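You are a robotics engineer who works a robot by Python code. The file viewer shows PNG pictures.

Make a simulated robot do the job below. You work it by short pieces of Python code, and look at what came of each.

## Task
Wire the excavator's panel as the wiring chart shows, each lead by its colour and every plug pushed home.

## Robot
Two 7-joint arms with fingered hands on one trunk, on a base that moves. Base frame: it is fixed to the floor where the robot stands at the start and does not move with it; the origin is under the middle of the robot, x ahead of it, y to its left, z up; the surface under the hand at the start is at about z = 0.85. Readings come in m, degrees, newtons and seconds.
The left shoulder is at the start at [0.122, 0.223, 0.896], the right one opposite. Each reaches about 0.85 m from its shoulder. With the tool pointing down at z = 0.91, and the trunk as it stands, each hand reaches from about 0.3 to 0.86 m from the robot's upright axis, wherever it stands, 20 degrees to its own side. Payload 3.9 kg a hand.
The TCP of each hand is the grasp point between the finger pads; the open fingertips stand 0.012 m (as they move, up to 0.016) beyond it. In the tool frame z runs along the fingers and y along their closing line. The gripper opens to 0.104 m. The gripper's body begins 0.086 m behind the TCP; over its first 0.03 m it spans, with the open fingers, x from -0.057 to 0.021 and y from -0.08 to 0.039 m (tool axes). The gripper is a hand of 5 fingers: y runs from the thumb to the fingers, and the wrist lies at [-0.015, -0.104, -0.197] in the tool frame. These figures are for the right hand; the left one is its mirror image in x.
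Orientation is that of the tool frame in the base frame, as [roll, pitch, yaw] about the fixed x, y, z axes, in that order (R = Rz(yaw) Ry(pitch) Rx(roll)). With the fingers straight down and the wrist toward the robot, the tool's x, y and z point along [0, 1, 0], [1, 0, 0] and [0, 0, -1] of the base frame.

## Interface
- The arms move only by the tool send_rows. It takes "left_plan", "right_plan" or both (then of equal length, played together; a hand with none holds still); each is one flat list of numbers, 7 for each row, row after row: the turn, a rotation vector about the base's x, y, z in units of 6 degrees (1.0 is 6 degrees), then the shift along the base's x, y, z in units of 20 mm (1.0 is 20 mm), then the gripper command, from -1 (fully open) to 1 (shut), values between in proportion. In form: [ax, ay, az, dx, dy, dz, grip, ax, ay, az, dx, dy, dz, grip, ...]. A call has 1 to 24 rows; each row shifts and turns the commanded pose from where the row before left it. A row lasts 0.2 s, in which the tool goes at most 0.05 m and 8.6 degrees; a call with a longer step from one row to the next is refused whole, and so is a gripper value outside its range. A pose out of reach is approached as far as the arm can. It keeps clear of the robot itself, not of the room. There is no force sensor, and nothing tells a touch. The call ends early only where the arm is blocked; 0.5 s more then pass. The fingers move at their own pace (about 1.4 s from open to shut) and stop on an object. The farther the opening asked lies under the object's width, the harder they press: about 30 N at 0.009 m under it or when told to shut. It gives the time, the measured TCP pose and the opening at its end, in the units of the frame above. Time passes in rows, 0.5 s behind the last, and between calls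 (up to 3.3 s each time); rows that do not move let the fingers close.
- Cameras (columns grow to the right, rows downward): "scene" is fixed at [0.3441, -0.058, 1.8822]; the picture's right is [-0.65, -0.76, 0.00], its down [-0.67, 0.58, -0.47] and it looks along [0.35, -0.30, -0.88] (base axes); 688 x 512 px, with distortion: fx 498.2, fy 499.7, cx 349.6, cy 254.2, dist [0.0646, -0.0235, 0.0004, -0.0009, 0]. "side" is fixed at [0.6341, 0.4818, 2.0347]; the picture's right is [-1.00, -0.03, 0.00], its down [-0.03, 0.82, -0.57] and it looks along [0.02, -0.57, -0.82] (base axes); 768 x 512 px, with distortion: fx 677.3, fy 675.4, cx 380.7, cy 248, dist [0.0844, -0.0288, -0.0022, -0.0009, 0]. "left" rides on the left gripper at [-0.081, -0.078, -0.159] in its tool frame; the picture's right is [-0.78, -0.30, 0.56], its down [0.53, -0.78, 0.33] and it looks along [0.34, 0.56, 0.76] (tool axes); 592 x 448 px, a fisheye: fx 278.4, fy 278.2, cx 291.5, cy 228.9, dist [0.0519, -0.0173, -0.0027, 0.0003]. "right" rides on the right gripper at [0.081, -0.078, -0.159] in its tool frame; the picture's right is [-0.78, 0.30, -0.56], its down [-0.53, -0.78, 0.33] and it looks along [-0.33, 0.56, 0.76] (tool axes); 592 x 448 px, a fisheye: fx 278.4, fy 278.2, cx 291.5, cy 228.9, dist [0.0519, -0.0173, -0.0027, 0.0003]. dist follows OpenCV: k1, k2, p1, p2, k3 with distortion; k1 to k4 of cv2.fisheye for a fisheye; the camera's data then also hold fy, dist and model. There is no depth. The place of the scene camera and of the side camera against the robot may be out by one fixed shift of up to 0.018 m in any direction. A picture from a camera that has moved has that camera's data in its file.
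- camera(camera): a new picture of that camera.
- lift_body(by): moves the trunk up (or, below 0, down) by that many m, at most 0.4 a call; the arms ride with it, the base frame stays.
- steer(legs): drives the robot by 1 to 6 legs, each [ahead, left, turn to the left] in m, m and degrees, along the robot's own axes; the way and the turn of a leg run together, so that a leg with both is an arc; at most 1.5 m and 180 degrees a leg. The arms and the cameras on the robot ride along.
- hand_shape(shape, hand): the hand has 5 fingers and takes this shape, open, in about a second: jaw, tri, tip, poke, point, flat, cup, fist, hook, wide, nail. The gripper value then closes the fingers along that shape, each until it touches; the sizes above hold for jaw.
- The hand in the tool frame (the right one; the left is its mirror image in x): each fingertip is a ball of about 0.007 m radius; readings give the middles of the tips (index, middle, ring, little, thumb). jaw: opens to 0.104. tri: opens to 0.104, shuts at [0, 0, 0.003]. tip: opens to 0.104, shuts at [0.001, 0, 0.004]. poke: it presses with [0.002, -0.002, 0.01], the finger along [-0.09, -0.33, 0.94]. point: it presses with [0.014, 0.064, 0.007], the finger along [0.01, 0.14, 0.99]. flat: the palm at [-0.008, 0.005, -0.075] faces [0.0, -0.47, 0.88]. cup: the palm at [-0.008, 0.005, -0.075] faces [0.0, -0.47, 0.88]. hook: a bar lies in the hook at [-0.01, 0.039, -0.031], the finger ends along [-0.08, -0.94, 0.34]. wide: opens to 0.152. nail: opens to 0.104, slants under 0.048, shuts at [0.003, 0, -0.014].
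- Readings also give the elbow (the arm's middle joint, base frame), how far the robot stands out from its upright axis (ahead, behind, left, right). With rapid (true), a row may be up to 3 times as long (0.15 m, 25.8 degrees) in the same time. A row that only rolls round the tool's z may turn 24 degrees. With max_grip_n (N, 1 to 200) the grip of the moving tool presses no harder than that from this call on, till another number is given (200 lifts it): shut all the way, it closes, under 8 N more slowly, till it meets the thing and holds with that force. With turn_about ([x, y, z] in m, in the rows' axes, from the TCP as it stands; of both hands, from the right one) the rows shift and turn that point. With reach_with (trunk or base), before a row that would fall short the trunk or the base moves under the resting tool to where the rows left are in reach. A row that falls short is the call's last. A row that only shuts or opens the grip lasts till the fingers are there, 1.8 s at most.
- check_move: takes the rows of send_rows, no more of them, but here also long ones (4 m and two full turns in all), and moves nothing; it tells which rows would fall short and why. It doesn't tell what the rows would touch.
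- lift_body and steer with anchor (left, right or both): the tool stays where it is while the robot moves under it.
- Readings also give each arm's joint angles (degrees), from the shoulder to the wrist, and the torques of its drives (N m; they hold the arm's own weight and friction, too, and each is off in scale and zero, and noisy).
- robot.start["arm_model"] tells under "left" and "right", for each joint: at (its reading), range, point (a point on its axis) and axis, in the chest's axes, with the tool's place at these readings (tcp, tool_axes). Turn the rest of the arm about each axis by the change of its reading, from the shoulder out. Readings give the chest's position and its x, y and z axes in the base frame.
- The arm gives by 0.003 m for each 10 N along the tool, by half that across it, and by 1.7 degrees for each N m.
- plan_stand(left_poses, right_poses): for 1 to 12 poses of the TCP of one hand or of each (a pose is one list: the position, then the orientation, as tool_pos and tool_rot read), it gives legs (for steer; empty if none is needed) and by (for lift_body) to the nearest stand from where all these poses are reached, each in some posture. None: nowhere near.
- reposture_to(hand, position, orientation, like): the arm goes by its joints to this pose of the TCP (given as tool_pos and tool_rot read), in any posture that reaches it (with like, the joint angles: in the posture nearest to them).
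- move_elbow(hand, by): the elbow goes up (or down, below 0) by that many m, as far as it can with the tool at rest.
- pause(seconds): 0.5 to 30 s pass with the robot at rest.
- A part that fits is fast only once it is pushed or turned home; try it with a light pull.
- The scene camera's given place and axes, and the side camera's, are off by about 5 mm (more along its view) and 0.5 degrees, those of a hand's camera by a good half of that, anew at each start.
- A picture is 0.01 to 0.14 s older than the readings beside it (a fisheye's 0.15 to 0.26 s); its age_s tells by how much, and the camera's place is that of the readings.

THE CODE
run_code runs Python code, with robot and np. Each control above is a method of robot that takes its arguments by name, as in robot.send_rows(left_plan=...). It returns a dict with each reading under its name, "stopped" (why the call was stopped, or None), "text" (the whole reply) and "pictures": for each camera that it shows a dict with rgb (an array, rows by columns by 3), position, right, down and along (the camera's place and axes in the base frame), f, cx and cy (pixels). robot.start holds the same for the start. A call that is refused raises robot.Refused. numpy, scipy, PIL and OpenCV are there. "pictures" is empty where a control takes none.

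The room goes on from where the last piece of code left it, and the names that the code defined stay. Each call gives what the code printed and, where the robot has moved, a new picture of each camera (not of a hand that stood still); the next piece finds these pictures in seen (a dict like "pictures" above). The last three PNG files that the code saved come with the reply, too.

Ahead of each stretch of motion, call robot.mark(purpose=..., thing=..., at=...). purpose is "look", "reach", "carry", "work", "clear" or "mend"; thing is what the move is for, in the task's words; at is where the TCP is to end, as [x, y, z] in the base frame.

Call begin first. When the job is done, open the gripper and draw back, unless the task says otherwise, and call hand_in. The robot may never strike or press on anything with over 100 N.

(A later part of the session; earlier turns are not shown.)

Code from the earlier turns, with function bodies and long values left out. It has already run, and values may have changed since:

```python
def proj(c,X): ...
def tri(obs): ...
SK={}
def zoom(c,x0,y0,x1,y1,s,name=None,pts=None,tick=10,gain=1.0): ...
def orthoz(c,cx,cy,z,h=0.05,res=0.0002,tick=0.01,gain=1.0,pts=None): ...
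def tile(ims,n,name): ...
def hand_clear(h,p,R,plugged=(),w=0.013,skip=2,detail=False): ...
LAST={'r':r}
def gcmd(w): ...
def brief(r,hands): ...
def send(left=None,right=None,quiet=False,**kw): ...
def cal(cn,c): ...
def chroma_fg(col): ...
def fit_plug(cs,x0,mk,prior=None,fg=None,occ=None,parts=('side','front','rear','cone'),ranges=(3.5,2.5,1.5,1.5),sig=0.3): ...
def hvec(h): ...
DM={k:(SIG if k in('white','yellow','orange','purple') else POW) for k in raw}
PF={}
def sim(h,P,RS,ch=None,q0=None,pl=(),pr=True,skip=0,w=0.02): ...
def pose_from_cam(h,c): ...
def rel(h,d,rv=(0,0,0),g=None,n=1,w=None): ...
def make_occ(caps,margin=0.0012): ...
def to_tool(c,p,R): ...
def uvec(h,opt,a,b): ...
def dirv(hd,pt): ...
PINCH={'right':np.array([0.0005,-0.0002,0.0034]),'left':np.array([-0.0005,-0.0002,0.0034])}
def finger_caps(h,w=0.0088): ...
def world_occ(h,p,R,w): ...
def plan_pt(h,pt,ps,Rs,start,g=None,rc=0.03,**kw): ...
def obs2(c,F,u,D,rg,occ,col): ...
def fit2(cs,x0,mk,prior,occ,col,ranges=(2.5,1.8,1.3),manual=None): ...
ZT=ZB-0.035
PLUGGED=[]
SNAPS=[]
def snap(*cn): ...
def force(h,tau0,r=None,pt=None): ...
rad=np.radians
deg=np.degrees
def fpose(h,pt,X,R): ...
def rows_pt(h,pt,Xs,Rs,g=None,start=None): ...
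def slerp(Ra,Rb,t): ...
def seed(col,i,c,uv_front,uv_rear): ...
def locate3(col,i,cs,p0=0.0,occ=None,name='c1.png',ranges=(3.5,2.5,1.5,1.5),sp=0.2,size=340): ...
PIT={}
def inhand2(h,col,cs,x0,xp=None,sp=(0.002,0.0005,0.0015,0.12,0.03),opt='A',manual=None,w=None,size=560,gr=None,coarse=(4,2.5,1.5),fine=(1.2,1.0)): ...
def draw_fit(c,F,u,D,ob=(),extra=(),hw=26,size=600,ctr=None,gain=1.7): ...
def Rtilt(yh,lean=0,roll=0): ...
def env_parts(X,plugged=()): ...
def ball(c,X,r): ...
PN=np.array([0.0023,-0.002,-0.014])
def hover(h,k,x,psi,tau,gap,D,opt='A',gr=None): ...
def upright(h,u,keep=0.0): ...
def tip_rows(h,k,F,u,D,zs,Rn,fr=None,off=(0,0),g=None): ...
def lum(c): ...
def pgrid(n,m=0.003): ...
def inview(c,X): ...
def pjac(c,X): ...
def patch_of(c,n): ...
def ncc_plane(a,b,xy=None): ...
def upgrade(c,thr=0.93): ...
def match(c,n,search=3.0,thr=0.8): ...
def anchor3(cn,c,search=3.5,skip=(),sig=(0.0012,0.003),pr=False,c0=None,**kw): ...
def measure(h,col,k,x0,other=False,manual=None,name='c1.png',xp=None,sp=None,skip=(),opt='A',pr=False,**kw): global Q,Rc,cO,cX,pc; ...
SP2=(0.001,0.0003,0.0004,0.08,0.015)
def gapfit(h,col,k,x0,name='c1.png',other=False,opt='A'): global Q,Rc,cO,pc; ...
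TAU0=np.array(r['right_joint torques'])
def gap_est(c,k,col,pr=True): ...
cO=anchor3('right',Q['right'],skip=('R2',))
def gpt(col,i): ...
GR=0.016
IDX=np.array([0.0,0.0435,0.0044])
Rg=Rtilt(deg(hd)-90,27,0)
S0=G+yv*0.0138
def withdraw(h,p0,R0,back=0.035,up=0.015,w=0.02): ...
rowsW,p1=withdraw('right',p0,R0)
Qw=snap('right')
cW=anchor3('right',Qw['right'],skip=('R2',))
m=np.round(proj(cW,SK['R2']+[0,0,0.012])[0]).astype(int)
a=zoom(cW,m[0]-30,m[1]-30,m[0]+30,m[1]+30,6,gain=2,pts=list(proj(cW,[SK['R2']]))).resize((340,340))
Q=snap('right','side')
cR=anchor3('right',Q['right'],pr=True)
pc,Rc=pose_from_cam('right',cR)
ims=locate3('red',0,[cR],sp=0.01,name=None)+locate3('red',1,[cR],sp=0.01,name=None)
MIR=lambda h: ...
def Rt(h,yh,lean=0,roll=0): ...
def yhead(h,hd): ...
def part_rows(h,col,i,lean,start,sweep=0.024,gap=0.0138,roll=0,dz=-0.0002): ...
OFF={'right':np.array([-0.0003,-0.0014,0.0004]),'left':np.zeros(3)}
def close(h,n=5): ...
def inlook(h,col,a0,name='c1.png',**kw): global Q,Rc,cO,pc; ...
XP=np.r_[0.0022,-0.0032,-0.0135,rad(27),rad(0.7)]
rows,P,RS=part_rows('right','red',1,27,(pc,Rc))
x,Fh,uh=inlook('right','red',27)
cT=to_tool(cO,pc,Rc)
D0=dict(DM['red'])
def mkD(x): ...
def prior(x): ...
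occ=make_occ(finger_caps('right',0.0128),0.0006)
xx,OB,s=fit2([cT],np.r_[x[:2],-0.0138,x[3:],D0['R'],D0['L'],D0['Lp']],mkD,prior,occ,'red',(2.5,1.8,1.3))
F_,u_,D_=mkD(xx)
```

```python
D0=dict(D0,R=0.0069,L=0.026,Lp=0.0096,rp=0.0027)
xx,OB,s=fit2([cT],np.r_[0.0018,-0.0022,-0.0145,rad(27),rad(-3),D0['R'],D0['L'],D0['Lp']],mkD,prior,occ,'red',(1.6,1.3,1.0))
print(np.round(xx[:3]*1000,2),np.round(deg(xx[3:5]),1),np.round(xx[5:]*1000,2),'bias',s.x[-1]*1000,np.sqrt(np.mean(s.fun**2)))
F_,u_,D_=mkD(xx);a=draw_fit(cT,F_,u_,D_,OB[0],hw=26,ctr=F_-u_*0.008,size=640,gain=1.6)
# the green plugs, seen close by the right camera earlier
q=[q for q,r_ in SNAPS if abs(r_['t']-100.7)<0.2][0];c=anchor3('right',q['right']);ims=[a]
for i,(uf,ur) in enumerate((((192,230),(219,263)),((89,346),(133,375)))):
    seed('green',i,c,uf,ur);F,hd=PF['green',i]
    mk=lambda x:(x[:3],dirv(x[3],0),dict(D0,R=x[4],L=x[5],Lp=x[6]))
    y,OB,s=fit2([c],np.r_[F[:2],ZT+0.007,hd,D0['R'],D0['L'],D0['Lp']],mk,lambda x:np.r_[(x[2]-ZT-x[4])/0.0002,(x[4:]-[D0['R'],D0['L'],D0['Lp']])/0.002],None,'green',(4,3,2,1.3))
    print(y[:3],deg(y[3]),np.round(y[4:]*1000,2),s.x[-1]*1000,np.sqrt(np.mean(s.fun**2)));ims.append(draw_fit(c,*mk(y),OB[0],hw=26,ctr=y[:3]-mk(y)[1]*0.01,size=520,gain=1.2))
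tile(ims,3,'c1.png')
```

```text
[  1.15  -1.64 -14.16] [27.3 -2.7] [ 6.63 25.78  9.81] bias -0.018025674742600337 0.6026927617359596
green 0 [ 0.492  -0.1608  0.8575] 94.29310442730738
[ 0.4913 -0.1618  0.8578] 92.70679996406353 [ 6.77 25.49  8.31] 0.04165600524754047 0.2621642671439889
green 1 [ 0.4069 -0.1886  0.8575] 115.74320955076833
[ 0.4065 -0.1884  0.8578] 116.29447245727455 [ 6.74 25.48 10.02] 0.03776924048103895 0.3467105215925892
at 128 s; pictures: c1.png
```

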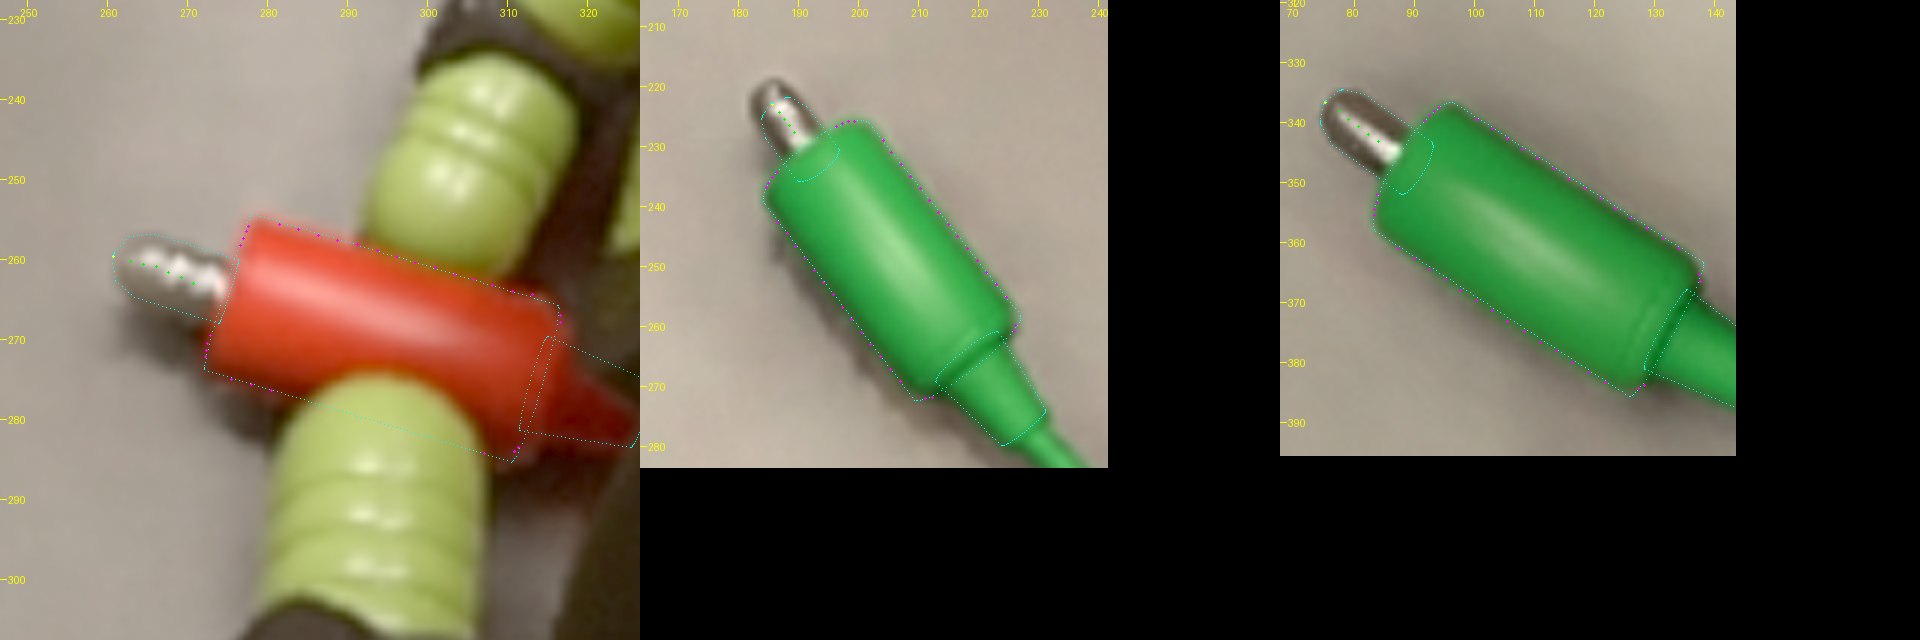

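```python
for c_ in('red','green','blue','black','pink'): DM[c_].update(R=0.00675,L=0.0256,Lp=0.010,rp=0.00275,rc0=0.0043,rc1=0.003,Lc=0.0095)
def inlook(h,col,a0,pitch=0.0,zs=ZT,name='c1.png',opt='A',sz=0.0004):
    """just after closing, the plug still on its support: its height and pitch fix the depth"""
    global Q,cO,pc,Rc
    Q=snap(h);cO=anchor3(h,Q[h]);pc,Rc=pose_from_cam(h,cO);cT=to_tool(cO,pc,Rc);D=DM[col];xp=np.r_[PINCH[h],rad(a0),0]
    mk=lambda x:(x[:3]+uvec(h,opt,x[3],x[4])*GR,uvec(h,opt,x[3],x[4]),D);occ=make_occ(finger_caps(h,2*D['R']),0.0006)
    def prior(x):
        F,u,_=mk(x);return np.r_[((pc+Rc@F)[2]-zs-D['R'])/sz,((Rc@u)[2]-np.sin(rad(pitch)))/0.02,(x-xp)/[0.003,0.001,0.0012,0.2,0.06]]
    x,OB,s=fit_plug([cT],xp,mk,prior=prior,fg=chroma_fg(col),occ=occ,ranges=(4,2.5,1.5));x,OB,s=fit2([cT],x[:5],mk,prior,occ,col,(1.3,1.0));F,u,_=mk(x)
    print('in hand',np.round(x[:3]*1000,2),np.round(deg(x[3:]),1),len(OB[0]),'rms %.2f'%np.sqrt(np.mean(s.fun**2)),'pinch z %.1f'%((pc+Rc@PINCH[h])[2]*1000-zs*1000))
    im=draw_fit(cT,F,u,D,OB[0],hw=30,ctr=F-u*0.008,size=480)
    if name: im.save(name)
    return x,im
def carry_rows(h,col,k,x,psi,via,tau=3,gap=0.009,fr=None,v=0.035,w=7.5,opt='A',pr=True):
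    pn=PINCH[h];ph,Rh=hover(h,k,x,psi,tau,gap,DM[col],opt);Hh=ph+Rh@pn;T=pc+Rc@pn
    r1,P1,R1=rows_pt(h,pn,[T+[0,0,z] for z in(0.005,0.013,0.024)],[Rc]*3,start=(pc,Rc),g=1)
    pts=[np.array(a,float) for a in via]+[Hh+[0,0,0.04],Hh]
    if fr is None:
        d=np.cumsum(np.linalg.norm(np.diff([T]+pts[:-1],axis=0),axis=1));fr=list(d/d[-1]*0.97)+[1]
    r2,P2,R2=plan_pt(h,pn,pts,[slerp(Rc,Rh,f) for f in fr],(P1[-1],Rc),g=1,v=v,w=w,e0=1.0,e1=3,rc=0.04)
    P=list(P1)+list(P2);RS=list(R1)+list(R2)
    if pr: sim(h,P,RS,pl=PLUGGED,w=0.012)
    return np.r_[r1,r2],P,RS
def sendlong(h,rows,**kw):
    n=int(np.ceil(len(rows)/24))
    for part in np.array_split(rows,n): r=send(**{h:part},quiet=True,**kw)
    brief(r,[h]);return r
x,im=inlook('right','red',27,name=None);T=pc+Rc@PN
rows,P,RS=carry_rows('right','red','BAT',x,70,[T+[0.015,-0.01,0.08],[0.52,-0.54,0.975]])
```

```text
in hand [  1.19  -1.85 -14.47] [27.8 -2.3] 36 rms 0.58 pinch z 7.0
right 19 rows; joint margin [14 14 13 16 20 25 28 32 36 40 44 49 55 61 59 50 42 37 35] 
 arm [120 117 113 102  84  71  63  58  56  55  55  56  60  60  56  54  55  57  58] 
 hand [ 5 13 24 32 48 63 77 88 95 82 70 58 49 41 34 28 24 24 24] 
 q end [  39.   38.  -36.   62.  108.  -41. -137.]
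at 128 s; pictures: none, as the robot has not moved
```

```python
robot.mark(purpose='carry',thing='red lead, first plug to BATTERY',at=list(map(float,P[-1])))
r=sendlong('right',rows,max_grip_n=7)
SP1=(0.001,0.0005,0.0005,0.12,0.018);x0=x.copy()
x,Fh,uh=measure('right','red','BAT',x0,xp=x0,sp=SP1,pr=True)
```

```text
t 133.1 stopped: None chest [0.1067, -0.0897, 1.2552] base [0.1294, -0.1003, -22.7]
right [0.6307, -0.6001, 0.9147] [175.5, 59.3, 156.2] open 0.008 
   q [44.3, 41.3, -48.1, 62.3, 120.4, -35.1, -140.6] elbow [0.1483, -0.5726, 1.0811] 
   tips [0.0024, 0.0101, -0.0142] [0.0029, -0.0135, -0.015] tau [17.97, 5.65, 3.81, 4.15, 0.81, 0.39, 0.05]
right nudge [-0.3  0.3 -1.3 -1.1 -1.   1.5] sd [0.5 0.4 0.2 0.6 1.3 1.4] tIC(0.0,0.1) tID(-0.2,0.4) tOA(0.1,-0.4) lOB(0.0,-0.1) tOB(0.3,-0.0) lOC(0.2,-0.5) tOC(0.1,0.3) lOD(0.0,0.1) l0PW(0.1,-0.1) l1PW(-0.6,1.3) l0BAT(0.0,0.2) l1BAT(-0.1,-0.2) sBOOM(-0.0,-0.1) sDIP(-1.5,-1.8)
14 marks; nudge [-0.3  0.3 -1.3 -1.1 -1.   1.5] sd [0.5 0.4 0.2]
pinch [  0.93  -2.3  -14.2 ] a,b [23.9 -2.9] tip [24.67 -3.63 -3.7 ] [36] rms 0.47
tip-socket mm [0.72 0.01 7.29] axis [-0.117  0.03  -0.993]
at 133 s; pictures: scene, right, side, c1.png
```

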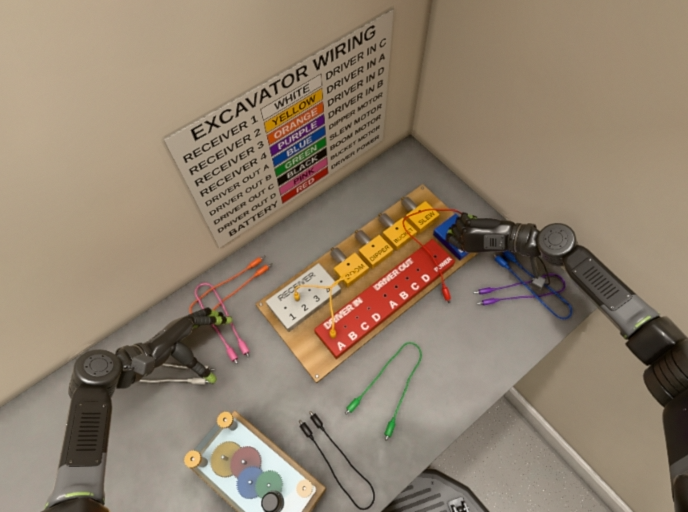

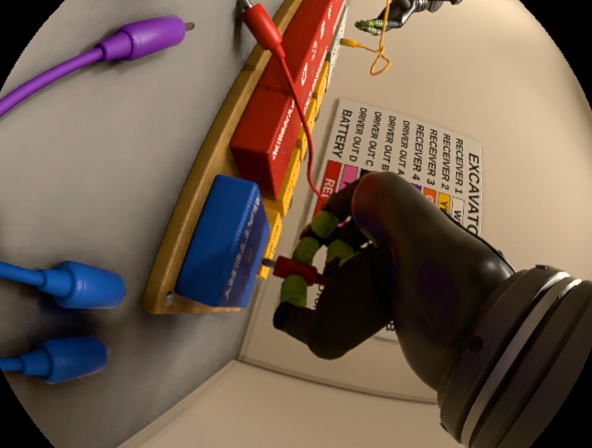

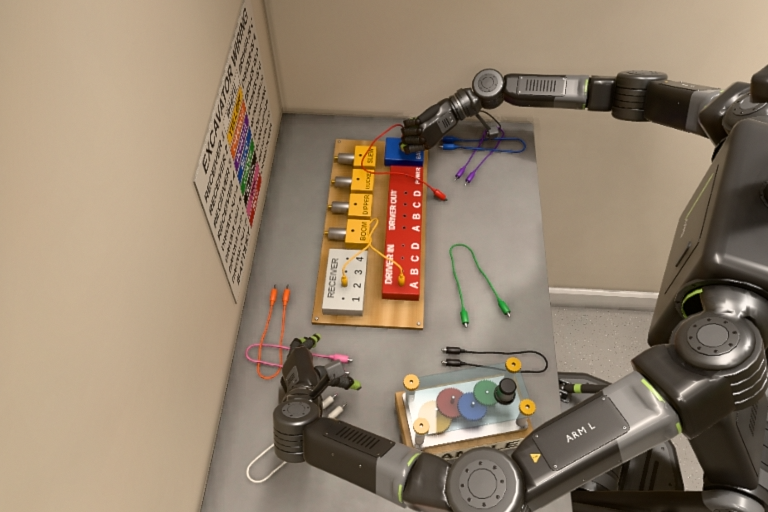

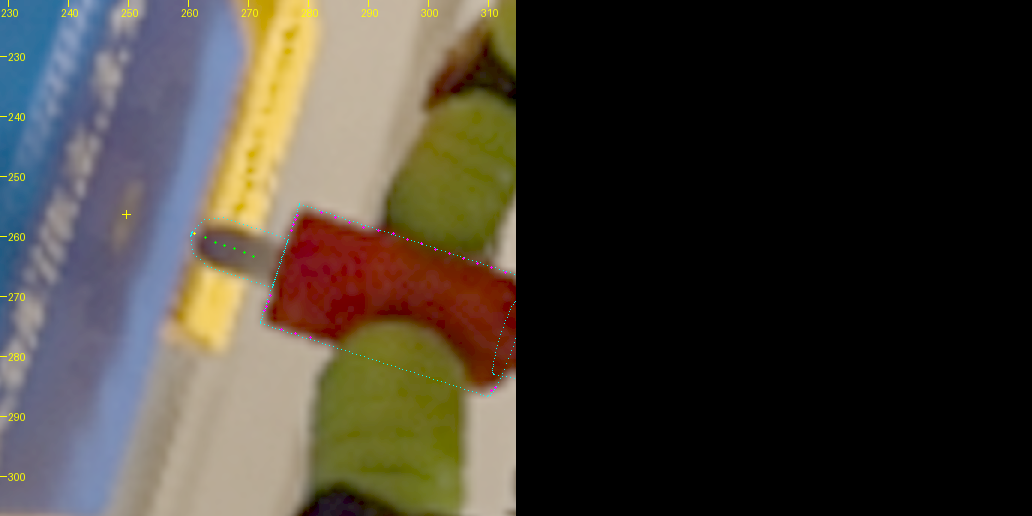

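```python
NOPIN=[False];_obs2=obs2 if '_obs2' not in globals() else _obs2
def obs2(c,F,u,D,rg,occ,col):
    o=_obs2(c,F,u,D,rg,occ,col);return [a for a in o if a[4]=='b'] if NOPIN[0] else o
def enter(h,col,k,x,keep=3,two=None,depth=0.004,opt='A',tries=2,off=(0,0)):
    """from the hover: (line up 1.5 mm over the hole, look,) lower the pin in, look"""
    D=DM[col];u=uvec(h,opt,x[3],x[4]);F=x[:3]+u*GR;two=D['rp']<0.002 if two is None else two;Rn=upright(h,u,keep)
    tip=lambda:pc+Rc@(F+u*D['Lp'])-SK[k];z0=tip()[2]
    robot.mark(purpose='work',thing='%s plug into %s'%(col,NAME[k]),at=list(map(float,SK[k]-Rn@(F+u*D['Lp']))))
    if two:
        rows,P,RS=tip_rows(h,k,F,u,D,[0.5*(z0+0.002),0.002],Rn,fr=[.65,1],off=off);send(**{h:rows},quiet=True)
        x,F,u=measure(h,col,k,x,xp=x,sp=SP2,opt=opt,name=None,coarse=(2,1.5));z0=tip()[2];Rn=Rc
        rows,P,RS=tip_rows(h,k,F,u,D,[max(0.001,z0-0.0008),-0.001,-depth],Rn,fr=[1,1,1],off=off)
    else: rows,P,RS=tip_rows(h,k,F,u,D,[0.6*z0+0.0008,0.002,-0.001,-depth],Rn,fr=[.55,1,1,1],off=off)
    TAU[h]=np.array(LAST['r'][h+'_joint torques']);r=send(**{h:rows},quiet=True);print('force',force(h,TAU[h])[0])
    NOPIN[0]=True
    try: x,F,u=measure(h,col,k,x,xp=x,sp=SP2,opt=opt,skip=(k,),coarse=(2,1.5))
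    finally: NOPIN[0]=False
    return x,tip()
TAU={};NAME={**{'R%d'%i:'RECEIVER %d'%i for i in range(1,5)},**{'I'+a:'DRIVER IN '+a for a in'ABCD'},**{'O'+a:'DRIVER OUT '+a for a in'ABCD'},'PW':'DRIVER POWER','BAT':'BATTERY','BOOM':'BOOM MOTOR','DIP':'DIPPER MOTOR','BUC':'BUCKET MOTOR','SLEW':'SLEW MOTOR'}
x,tp=enter('right','red','BAT',x)
```

```text
force [ 1.4 -1.3  1.8]
0 marks; nudge [0. 0. 0. 0. 0. 0.] sd [1000. 1000. 1000.]
pinch [  0.54  -2.32 -14.22] a,b [23.3 -3.1] tip [24.38 -3.72 -3.96] [30] rms 0.49
tip-socket mm [-0.02  0.11 -1.63] axis [-0.054  0.019 -0.998]
at 134 s; pictures: scene, right, side, c1.png
```

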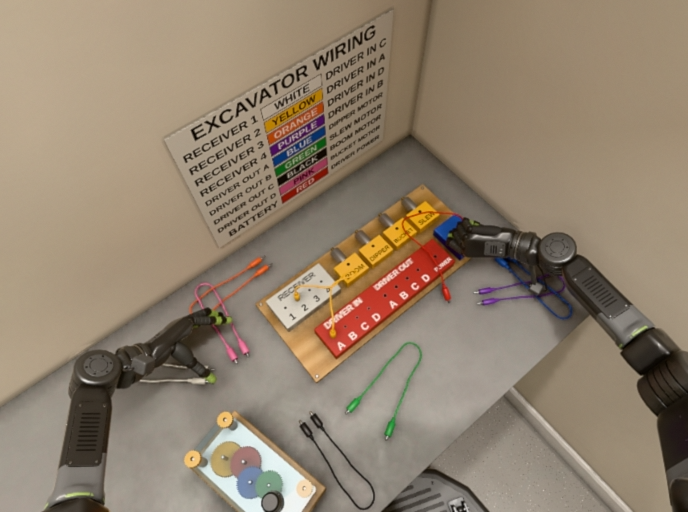

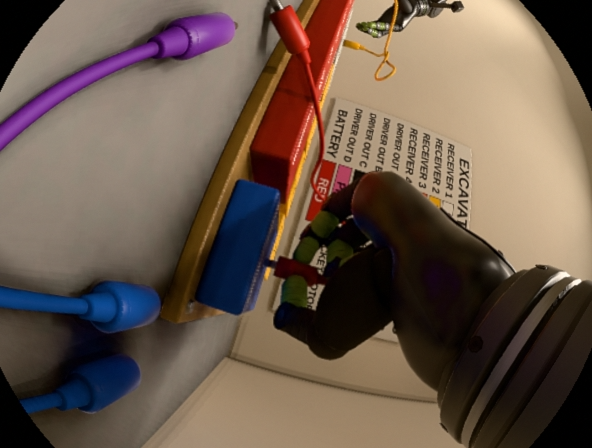

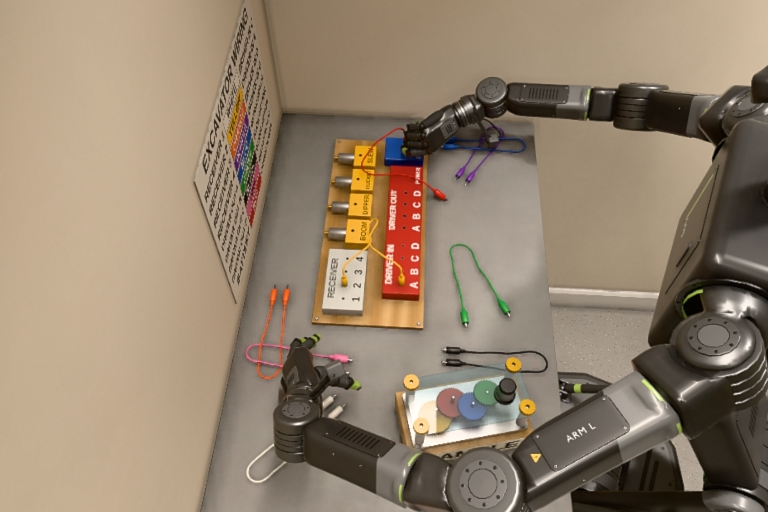

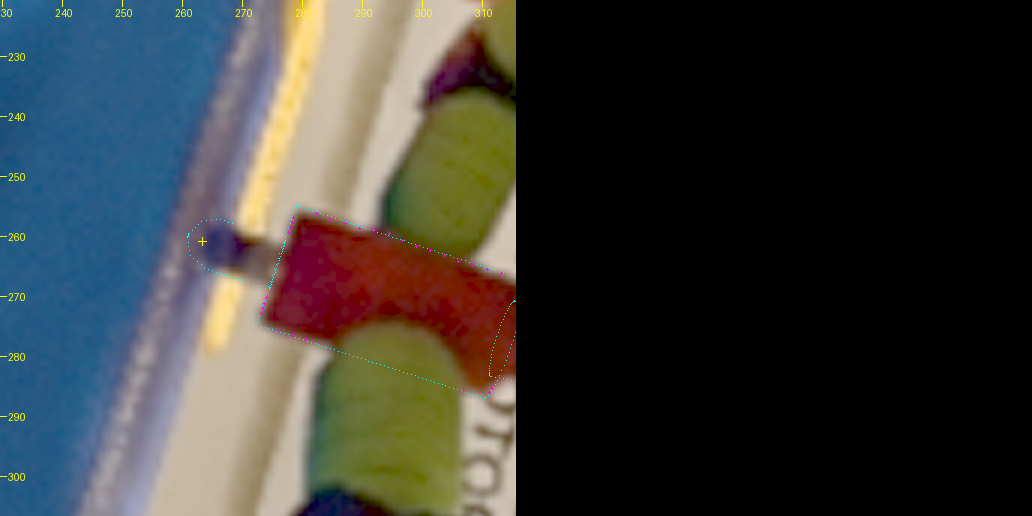

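```python
def standlook(h,col,k,name='c1.png'):
    global Q,cO,pc,Rc
    Q=snap(h);cO=anchor3(h,Q[h],skip=(k,));pc,Rc=pose_from_cam(h,cO);g=gap_est(cO,k,col);G=pc+Rc@PINCH[h]-SK[k]
    print(len(cO['obs']),'marks; pinch-socket',np.round(G*1000,1))
    m=np.round(proj(cO,SK[k]+[0,0,0.014])[0]).astype(int)
    im=zoom(cO,m[0]-42,m[1]-26,m[0]+42,m[1]+26,9,gain=2.2,pts=list(proj(cO,[SK[k]+[0,0,z] for z in(0,.005,.01)])))
    if name: im.save(name)
    return g,G,im
robot.mark(purpose='work',thing='red plug: push home in BATTERY',at=list(map(float,pc-[0,0,0.009])))
w_=Rc@uvec('right','A',x[3],x[4])
rows=np.r_[rel('right',[w_[0]*0.012,w_[1]*0.012,-0.002]),rel('right',[0,0,-0.015],n=3)]
r=send(right=rows,max_grip_n=26);print(force('right',TAU['right']))
g,G,im=standlook('right','red','BAT')
```

```text
t 135.5 stopped: None chest [0.1059, -0.0878, 1.2561] base [0.1294, -0.1003, -22.8]
right [0.6267, -0.6013, 0.8948] [172.9, 63.5, 153.9] open 0.0078 
   q [38.9, 37.6, -40.7, 58.7, 123.9, -36.2, -152.8] elbow [0.1501, -0.5527, 1.0548] 
   tips [0.0024, 0.0101, -0.0142] [0.0002, -0.0129, -0.0164] tau [7.08, 3.52, -0.39, 1.54, -0.48, -0.71, 0.32]
(array([ 2.5, -3. , 12.2]), array([-2.04, -0.54,  1.15,  0.3 , -0.23,  0.06, -0.08]))
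edges at [(np.float64(0.9), 156), (np.float64(-2.0), 124), (np.float64(-4.5), 118)]
0 marks; pinch-socket [ 0.6 -0.1 12.6]
at 135 s; pictures: scene, right, side, c1.png
```

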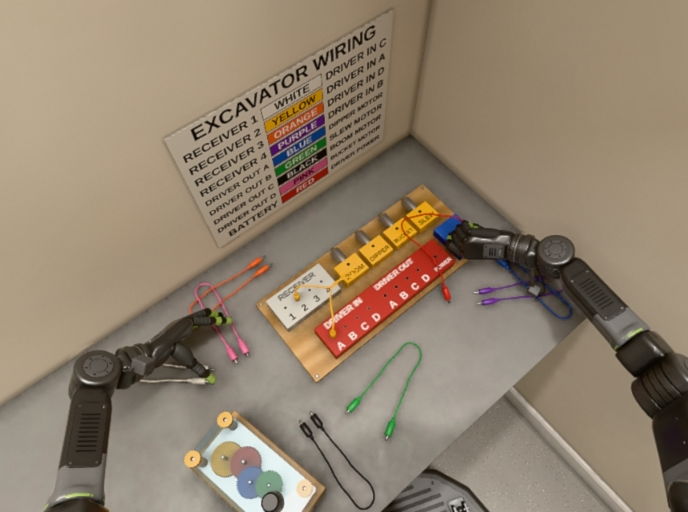

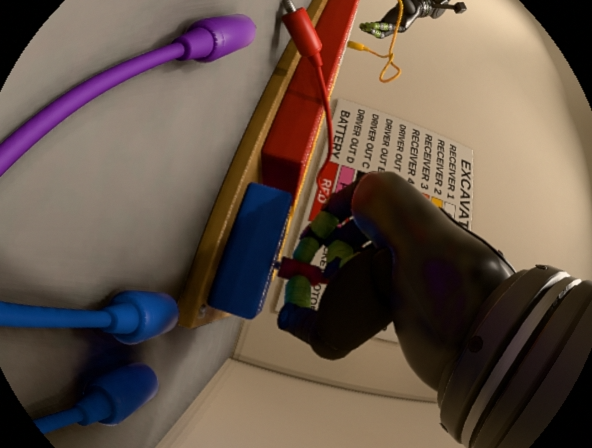

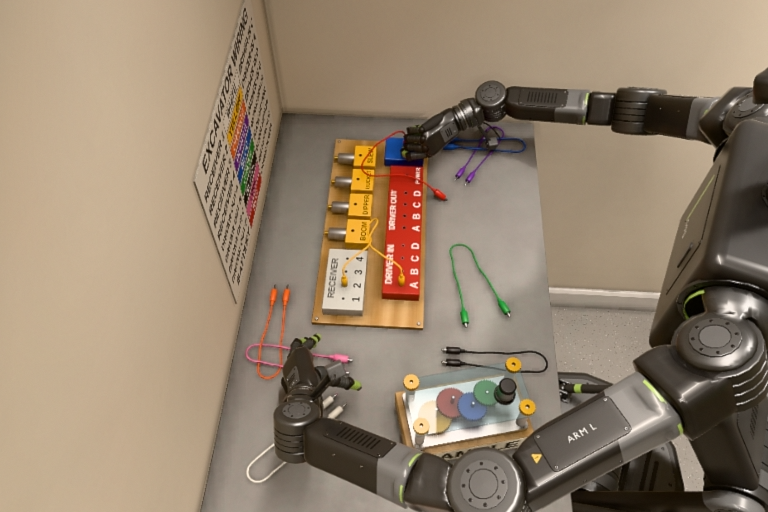

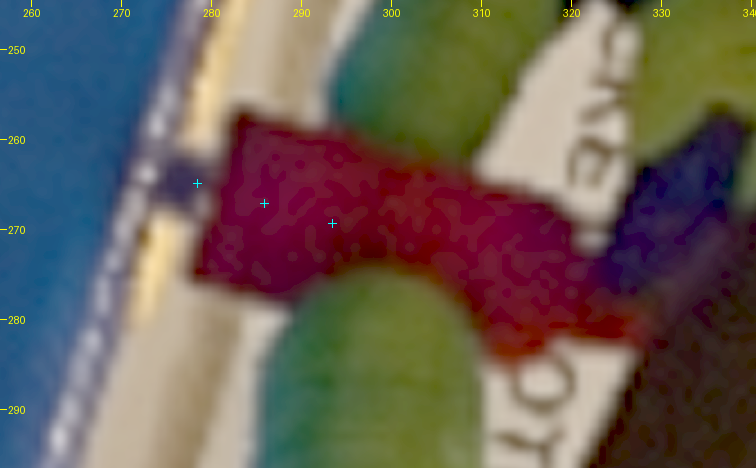

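```python
def regrip_rows(h,up):
    return np.r_[rel(h,[0,0,0.007],g=gcmd(0.017)),rel(h,[0,0,up-0.007],g=gcmd(0.017),n=2),rel(h,[0,0,0],g=1)]
robot.mark(purpose='work',thing='red plug: press home in BATTERY',at=list(map(float,pc+[0,0,0.016])))
r=send(right=regrip_rows('right',0.029),max_grip_n=14);TAU['right']=np.array(r['right_joint torques'])
g,G,im=standlook('right','red','BAT')
```

```text
t 137.9 stopped: None chest [0.1055, -0.0892, 1.2557] base [0.1294, -0.1003, -22.7]
right [0.627, -0.6003, 0.9164] [173.1, 63.2, 154.3] open 0.002 
   q [40.6, 41.0, -44.1, 63.5, 123.9, -34.0, -148.0] elbow [0.141, -0.5662, 1.0714] 
   tips [0.0038, 0.005, -0.0132] [0.0018, -0.0106, -0.0171] tau [14.94, 5.86, 2.77, 3.68, 0.57, 0.13, 0.16]
edges at [(np.float64(-2.8), 70), (np.float64(0.5), 61), (np.float64(-4.9), 60)]
8 marks; pinch-socket [ 0.9  1.6 33.4]
at 138 s; pictures: scene, right, side, c1.png
```

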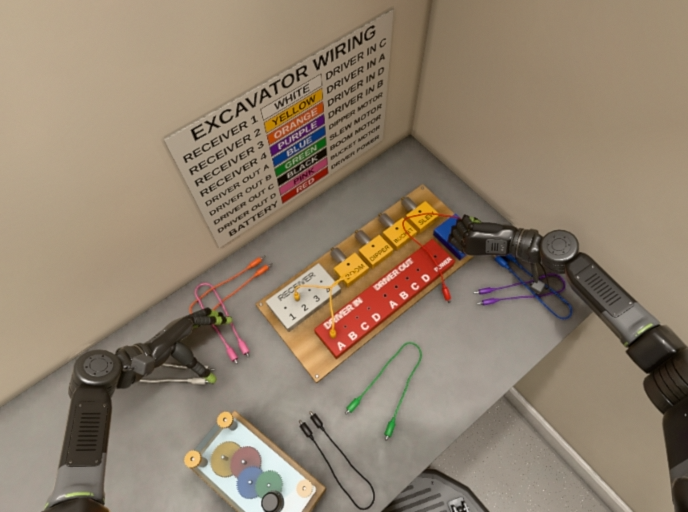

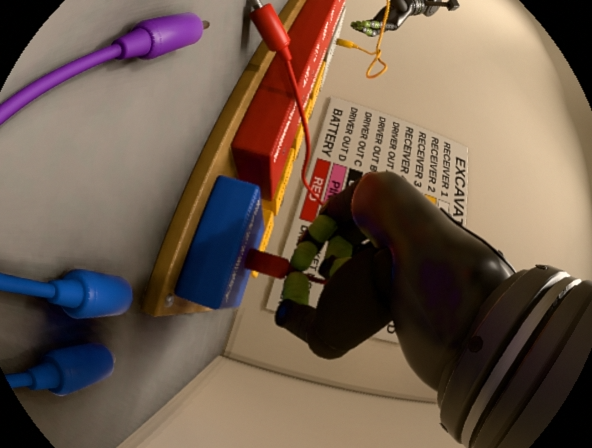

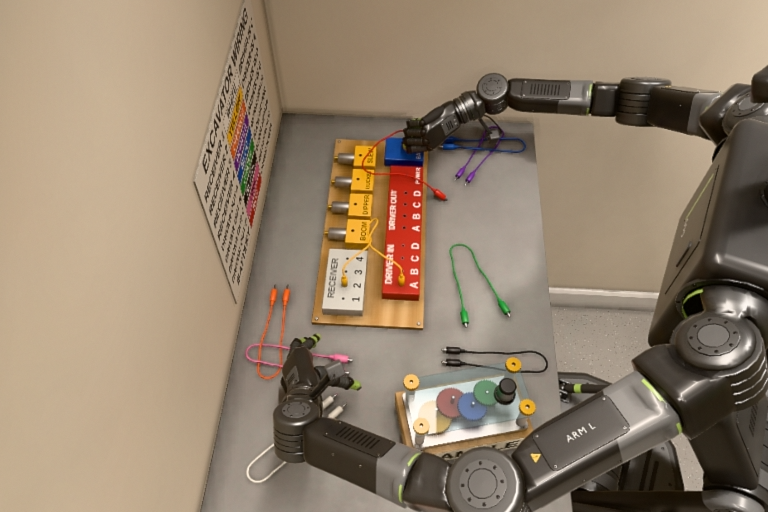

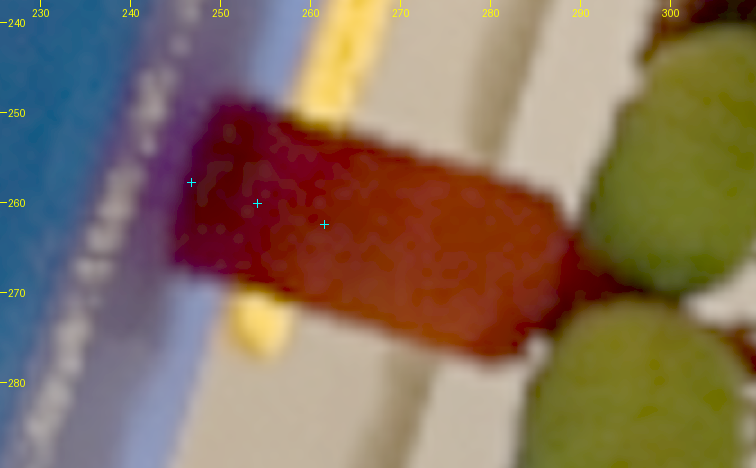

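```python
r=send(right=rel('right',[0,0,-0.017],n=3),max_grip_n=14,quiet=True);print('press',force('right',TAU['right'])[0])
g,G,im1=standlook('right','red','BAT',name=None)
robot.mark(purpose='work',thing='red plug in BATTERY: light pull',at=list(map(float,pc+[0,0,0.003])))
r=send(right=np.r_[rel('right',[0,0,0.012],n=2),rel('right',[0,0,0.005])],max_grip_n=8,quiet=True);print('pull',force('right',TAU['right'])[0])
g,G,im2=standlook('right','red','BAT',name=None)
Q2=snap('side','scene');cD=cal('side',Q2['side']);cS=cal('scene',Q2['scene'])
tile([im1,im2,orthoz(cD,0.55,-0.47,ZT+0.012,0.06,0.0003),orthoz(cS,0.55,-0.47,ZT+0.012,0.06,0.0003)],2,'c1.png')
zoom(cO,230,0,330,90,7,'c2.png',gain=1.5)
```

```text
press [ 4.2  1.2 24.7]
edges at [(np.float64(-2.4), 65), (np.float64(-4.5), 59), (np.float64(0.3), 58)]
5 marks; pinch-socket [ 2.9  2.3 33.1]
pull [ 0.5  0.  -1.6]
edges at [(np.float64(-2.9), 65), (np.float64(-5.1), 65), (np.float64(0.5), 61)]
7 marks; pinch-socket [ 1.3  2.1 34. ]
at 140 s; pictures: scene, side, c1.png, c2.png
```

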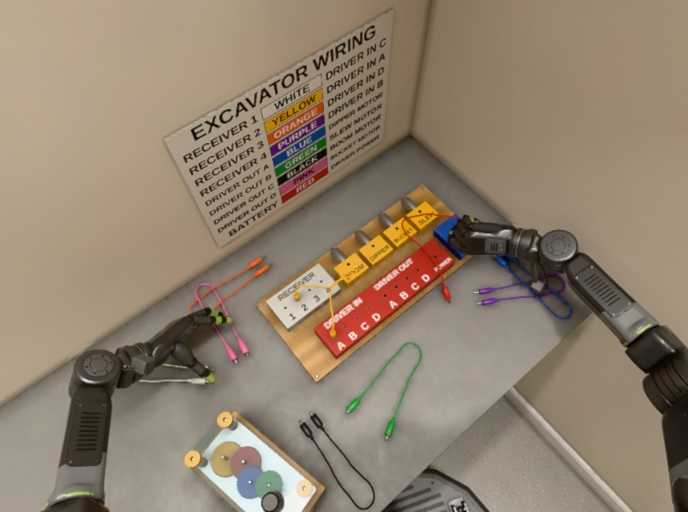

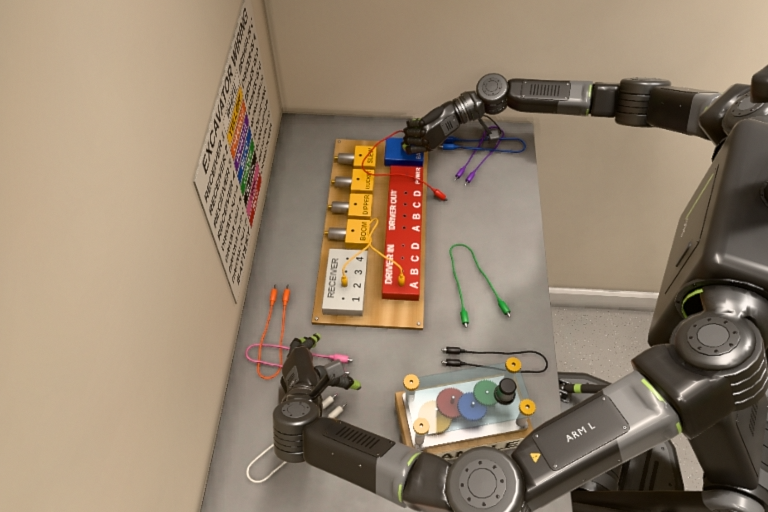

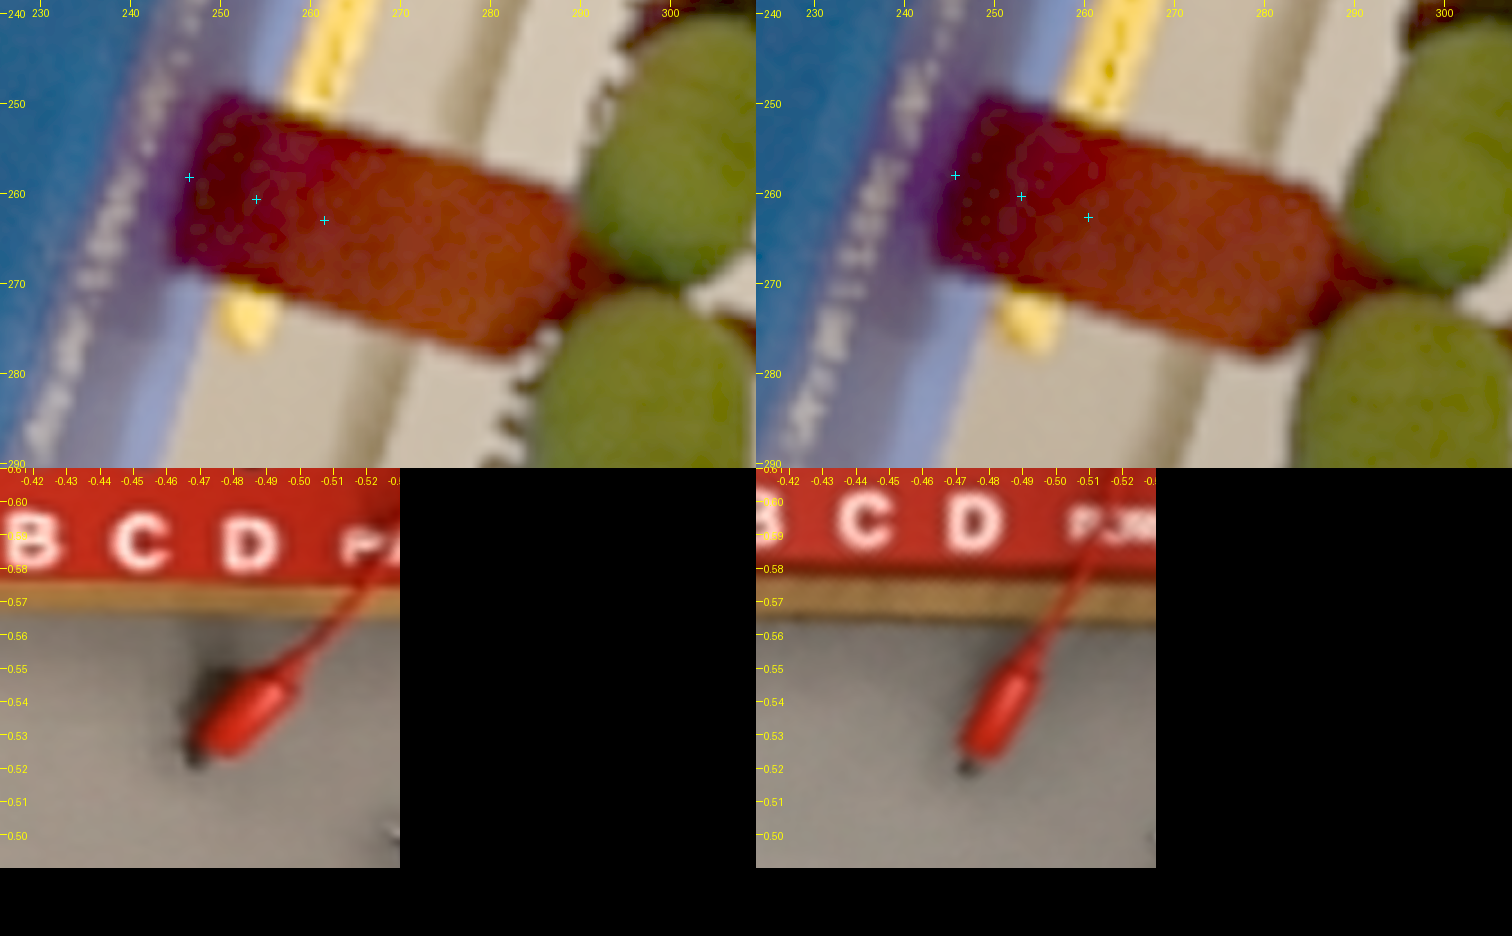

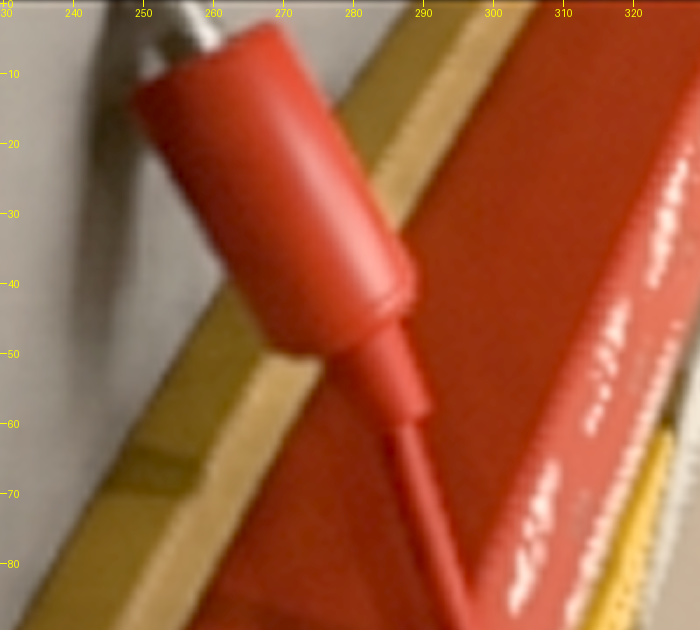

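```python
PLUGGED.append('BAT')
def seed3(col,i,obs_front,obs_rear):
    a=tri(obs_front)[0];b=tri(obs_rear)[0];d=a-b;hd=np.arctan2(d[1],d[0]);p=np.arcsin(d[2]/np.linalg.norm(d));PF[col,i]=((a+b)/2+dirv(hd,p)*DM[col]['L']/2,hd);PIT[col,i]=p;print(PF[col,i][0],deg(hd),deg(p),np.linalg.norm(d))
def locfree(col,i,cs,occ=None,name='c1.png',size=340,ranges=(3.5,2.5,1.5,1.5),zF=None,sz=0.004,sp=0.3):
    F,hd=PF[col,i];p0=PIT.get((col,i),0);D=DM[col];mk=lambda x:(x[:3],dirv(x[3],x[4]),D);zF=F[2] if zF is None else zF
    pri=lambda x:np.array([(x[2]-zF)/sz,(x[4]-p0)/sp,(x[0]-F[0])/0.01,(x[1]-F[1])/0.01])
    x,OB,s=fit_plug(cs,np.r_[F,hd,p0],mk,prior=pri,fg=chroma_fg(col),occ=occ,ranges=ranges)
    x,OB,s=fit2(cs,x[:5],mk,pri,occ,col,(1.3,1.0))
    tipc=x[:3]+mk(x)[1]*(D['Lp']-D['rp'])
    print(col,i,x[:3],np.round(deg(x[3:]),1),'moved',np.round((x[:3]-F)*1000,1),[len(o) for o in OB],'rms %.2f'%np.sqrt(np.mean(s.fun**2)),'pin over table %.1f'%((tipc[2]-D['rp']-ZT)*1000));PF[col,i]=(x[:3].copy(),x[3]);PIT[col,i]=x[4]
    ims=[draw_fit(c,*mk(x),ob,hw=30,ctr=x[:3]-mk(x)[1]*0.01,size=size,gain=1.4).resize((size,size)) for c,ob in zip(cs,OB)]
    if name: tile(ims,len(ims),name)
    return ims
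pj=lambda c,X:tuple(proj(c,np.array(X))[0])
seed3('red',0,[(cO,(258,7)),(cD,pj(cD,[0.5265,-0.474,ZT+0.012])),(cS,pj(cS,[0.526,-0.477,ZT+0.012]))],[(cO,(279,45)),(cD,pj(cD,[0.544,-0.494,ZT+0.012])),(cS,pj(cS,[0.546,-0.489,ZT+0.012]))])
locfree('red',0,[cD,cS,cO]);G=gpt('red',0);print(G)
```

```text
[ 0.5261 -0.4793  0.8565] 159.16352036971125 -36.744003853719626 0.024611301340634734
red 0 [ 0.5271 -0.4792  0.8567] [161.9 -35.8] moved [1.  0.1 0.1] [44, 46, 41] rms 0.55 pin over table -1.4
[ 0.5395 -0.4832  0.866 ]
at 140 s; pictures: c1.png
```

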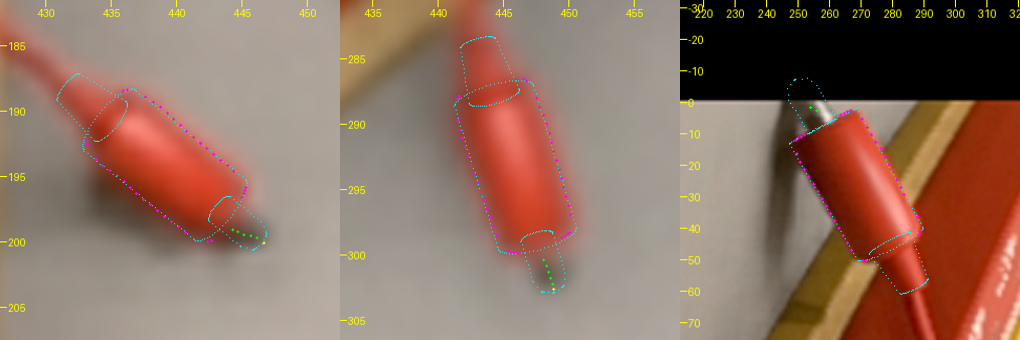

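```python
def approach_rows(h,col,i,a,start,via=(),hover=0.022,w0=0.02,w=0.023,roll=0,dyaw=0,first=None,fr=None,rc=0.04,v=0.04):
    G=gpt(col,i);hd=PF[col,i][1];R=Rt(h,yhead(h,hd)+dyaw,a+deg(PIT.get((col,i),0)),roll);pn=PINCH[h];X=start[0]+start[1]@pn
    pts=[np.array(p_,float) for p_ in via]+[G+[0,0,hover+0.04],G+[0,0,hover]]
    if fr is None:
        d=np.cumsum(np.linalg.norm(np.diff([X]+pts[:-1],axis=0),axis=1));fr=list(d/d[-1]*0.95)+[1]
    rows,P,RS=plan_pt(h,pn,pts,[slerp(start[1],R,f) for f in fr],start,rc=rc,e0=0.8,v=v)
    n=len(rows);rows[:,6]=np.interp(np.arange(n),[0,n*0.3,n*0.6],[gcmd(w0),gcmd(w0),gcmd(w)])
    sim(h,P,RS,pl=PLUGGED);print('at grasp',hand_clear(h,G-R@pn,R,PLUGGED,w,2,True));return rows,P,RS
def finish(h,k,col,pull=0.003,back=0.035,up=0.015):
    if pull: r=send(**{h:rel(h,[0,0,pull])},max_grip_n=8,quiet=True);print('pull',force(h,TAU[h])[0])
    rowsW,p1=withdraw(h,pc+[0,0,pull],Rc,back,up)
    robot.mark(purpose='clear',thing='%s plug in %s'%(col,NAME[k]),at=list(map(float,p1)))
    send(**{h:rowsW},quiet=True);c=anchor3(h,snap(h)[h],skip=(k,));gap_est(c,k,col);m=np.round(proj(c,SK[k]+[0,0,0.012])[0]).astype(int)
    return zoom(c,m[0]-30,m[1]-30,m[0]+30,m[1]+30,6,gain=2,pts=list(proj(c,[SK[k]]))).resize((340,340))
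def after(h,pull=0.003,back=0.035,up=0.015): return withdraw(h,pc+[0,0,pull],Rc,back,up)[1],Rc
def prelook(h,col,i,w=0.023,cams=(),**kw):
    global Q,cO,pc,Rc
    Q=snap(h,*cams);cO=anchor3(h,Q[h]);pc,Rc=pose_from_cam(h,cO);print(len(cO['obs']),'marks; nudge',np.round(cO['nudge']*1000,1),'sd',np.round(cO['sd'][:3]*1000,1))
    return locfree(col,i,[cO]+[anchor3(c,Q[c]) for c in cams],occ=world_occ(h,pc,Rc,w),name=None,**kw)
PF['red',0]=(PF['red',0][0]+[0,0,0.0008],PF['red',0][1]);st=after('right');X=st[0]+st[1]@PN
rows,P,RS=approach_rows('right','red',0,31,st,via=[X+[-0.02,0.03,0.02]])
a=finish('right','BAT','red')
robot.mark(purpose='reach',thing='red lead, second plug',at=list(map(float,gpt('red',0)-RS[-1]@PN)))
r=sendlong('right',rows,max_grip_n=20)
ims=prelook('right','red',0,cams=('side',),sz=0.0006,sp=0.03);tile([a]+ims,3,'c1.png');print(gpt('red',0),pc+Rc@PN)
```

```text
right 10 rows; joint margin [45 53 58 58 60 60 53 48 48 48] 
 arm [61 56 52 51 56 63 72 84 92 95] 
 hand [42 50 59 67 63 56 49 38 26 22] 
 q end [ 62.  37. -71.  63. 106. -67. -83.]
at grasp {'table': (13.3, 6), 'board': (13.5, 2), 'blocks': (5.5, 13)}
pull [-1.6  0.6 -4.6]
edges at [(np.float64(0.7), 67), (np.float64(-5.4), 57), (np.float64(11.8), 20)]
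t 145.1 stopped: None chest [0.1068, -0.09, 1.256] base [0.1294, -0.1003, -22.7]
right [0.5418, -0.4819, 0.8746] [-180.0, 5.0, 161.7] open 0.0218 
   q [63.9, 38.3, -76.7, 64.8, 109.4, -63.7, -82.5] elbow [0.2108, -0.5774, 1.1381] 
   tips [0.0013, 0.0186, -0.0126] [0.0031, -0.0193, -0.0151] tau [19.13, 3.0, 4.25, 1.85, 1.07, 0.07, 0.04]
18 marks; nudge [-1.8 -0.6 -0.9 -1.8 -4.  -2.9] sd [0.3 0.4 0.3]
red 0 [ 0.5275 -0.4792  0.8565] [158.4 -37.6] moved [ 0.4 -0.1 -1. ] [40, 21] rms 0.69 pin over table -1.8
[ 0.5393 -0.4839  0.8663] [ 0.5368 -0.4827  0.8872]
at 145 s; pictures: scene, right, side, c1.png
```

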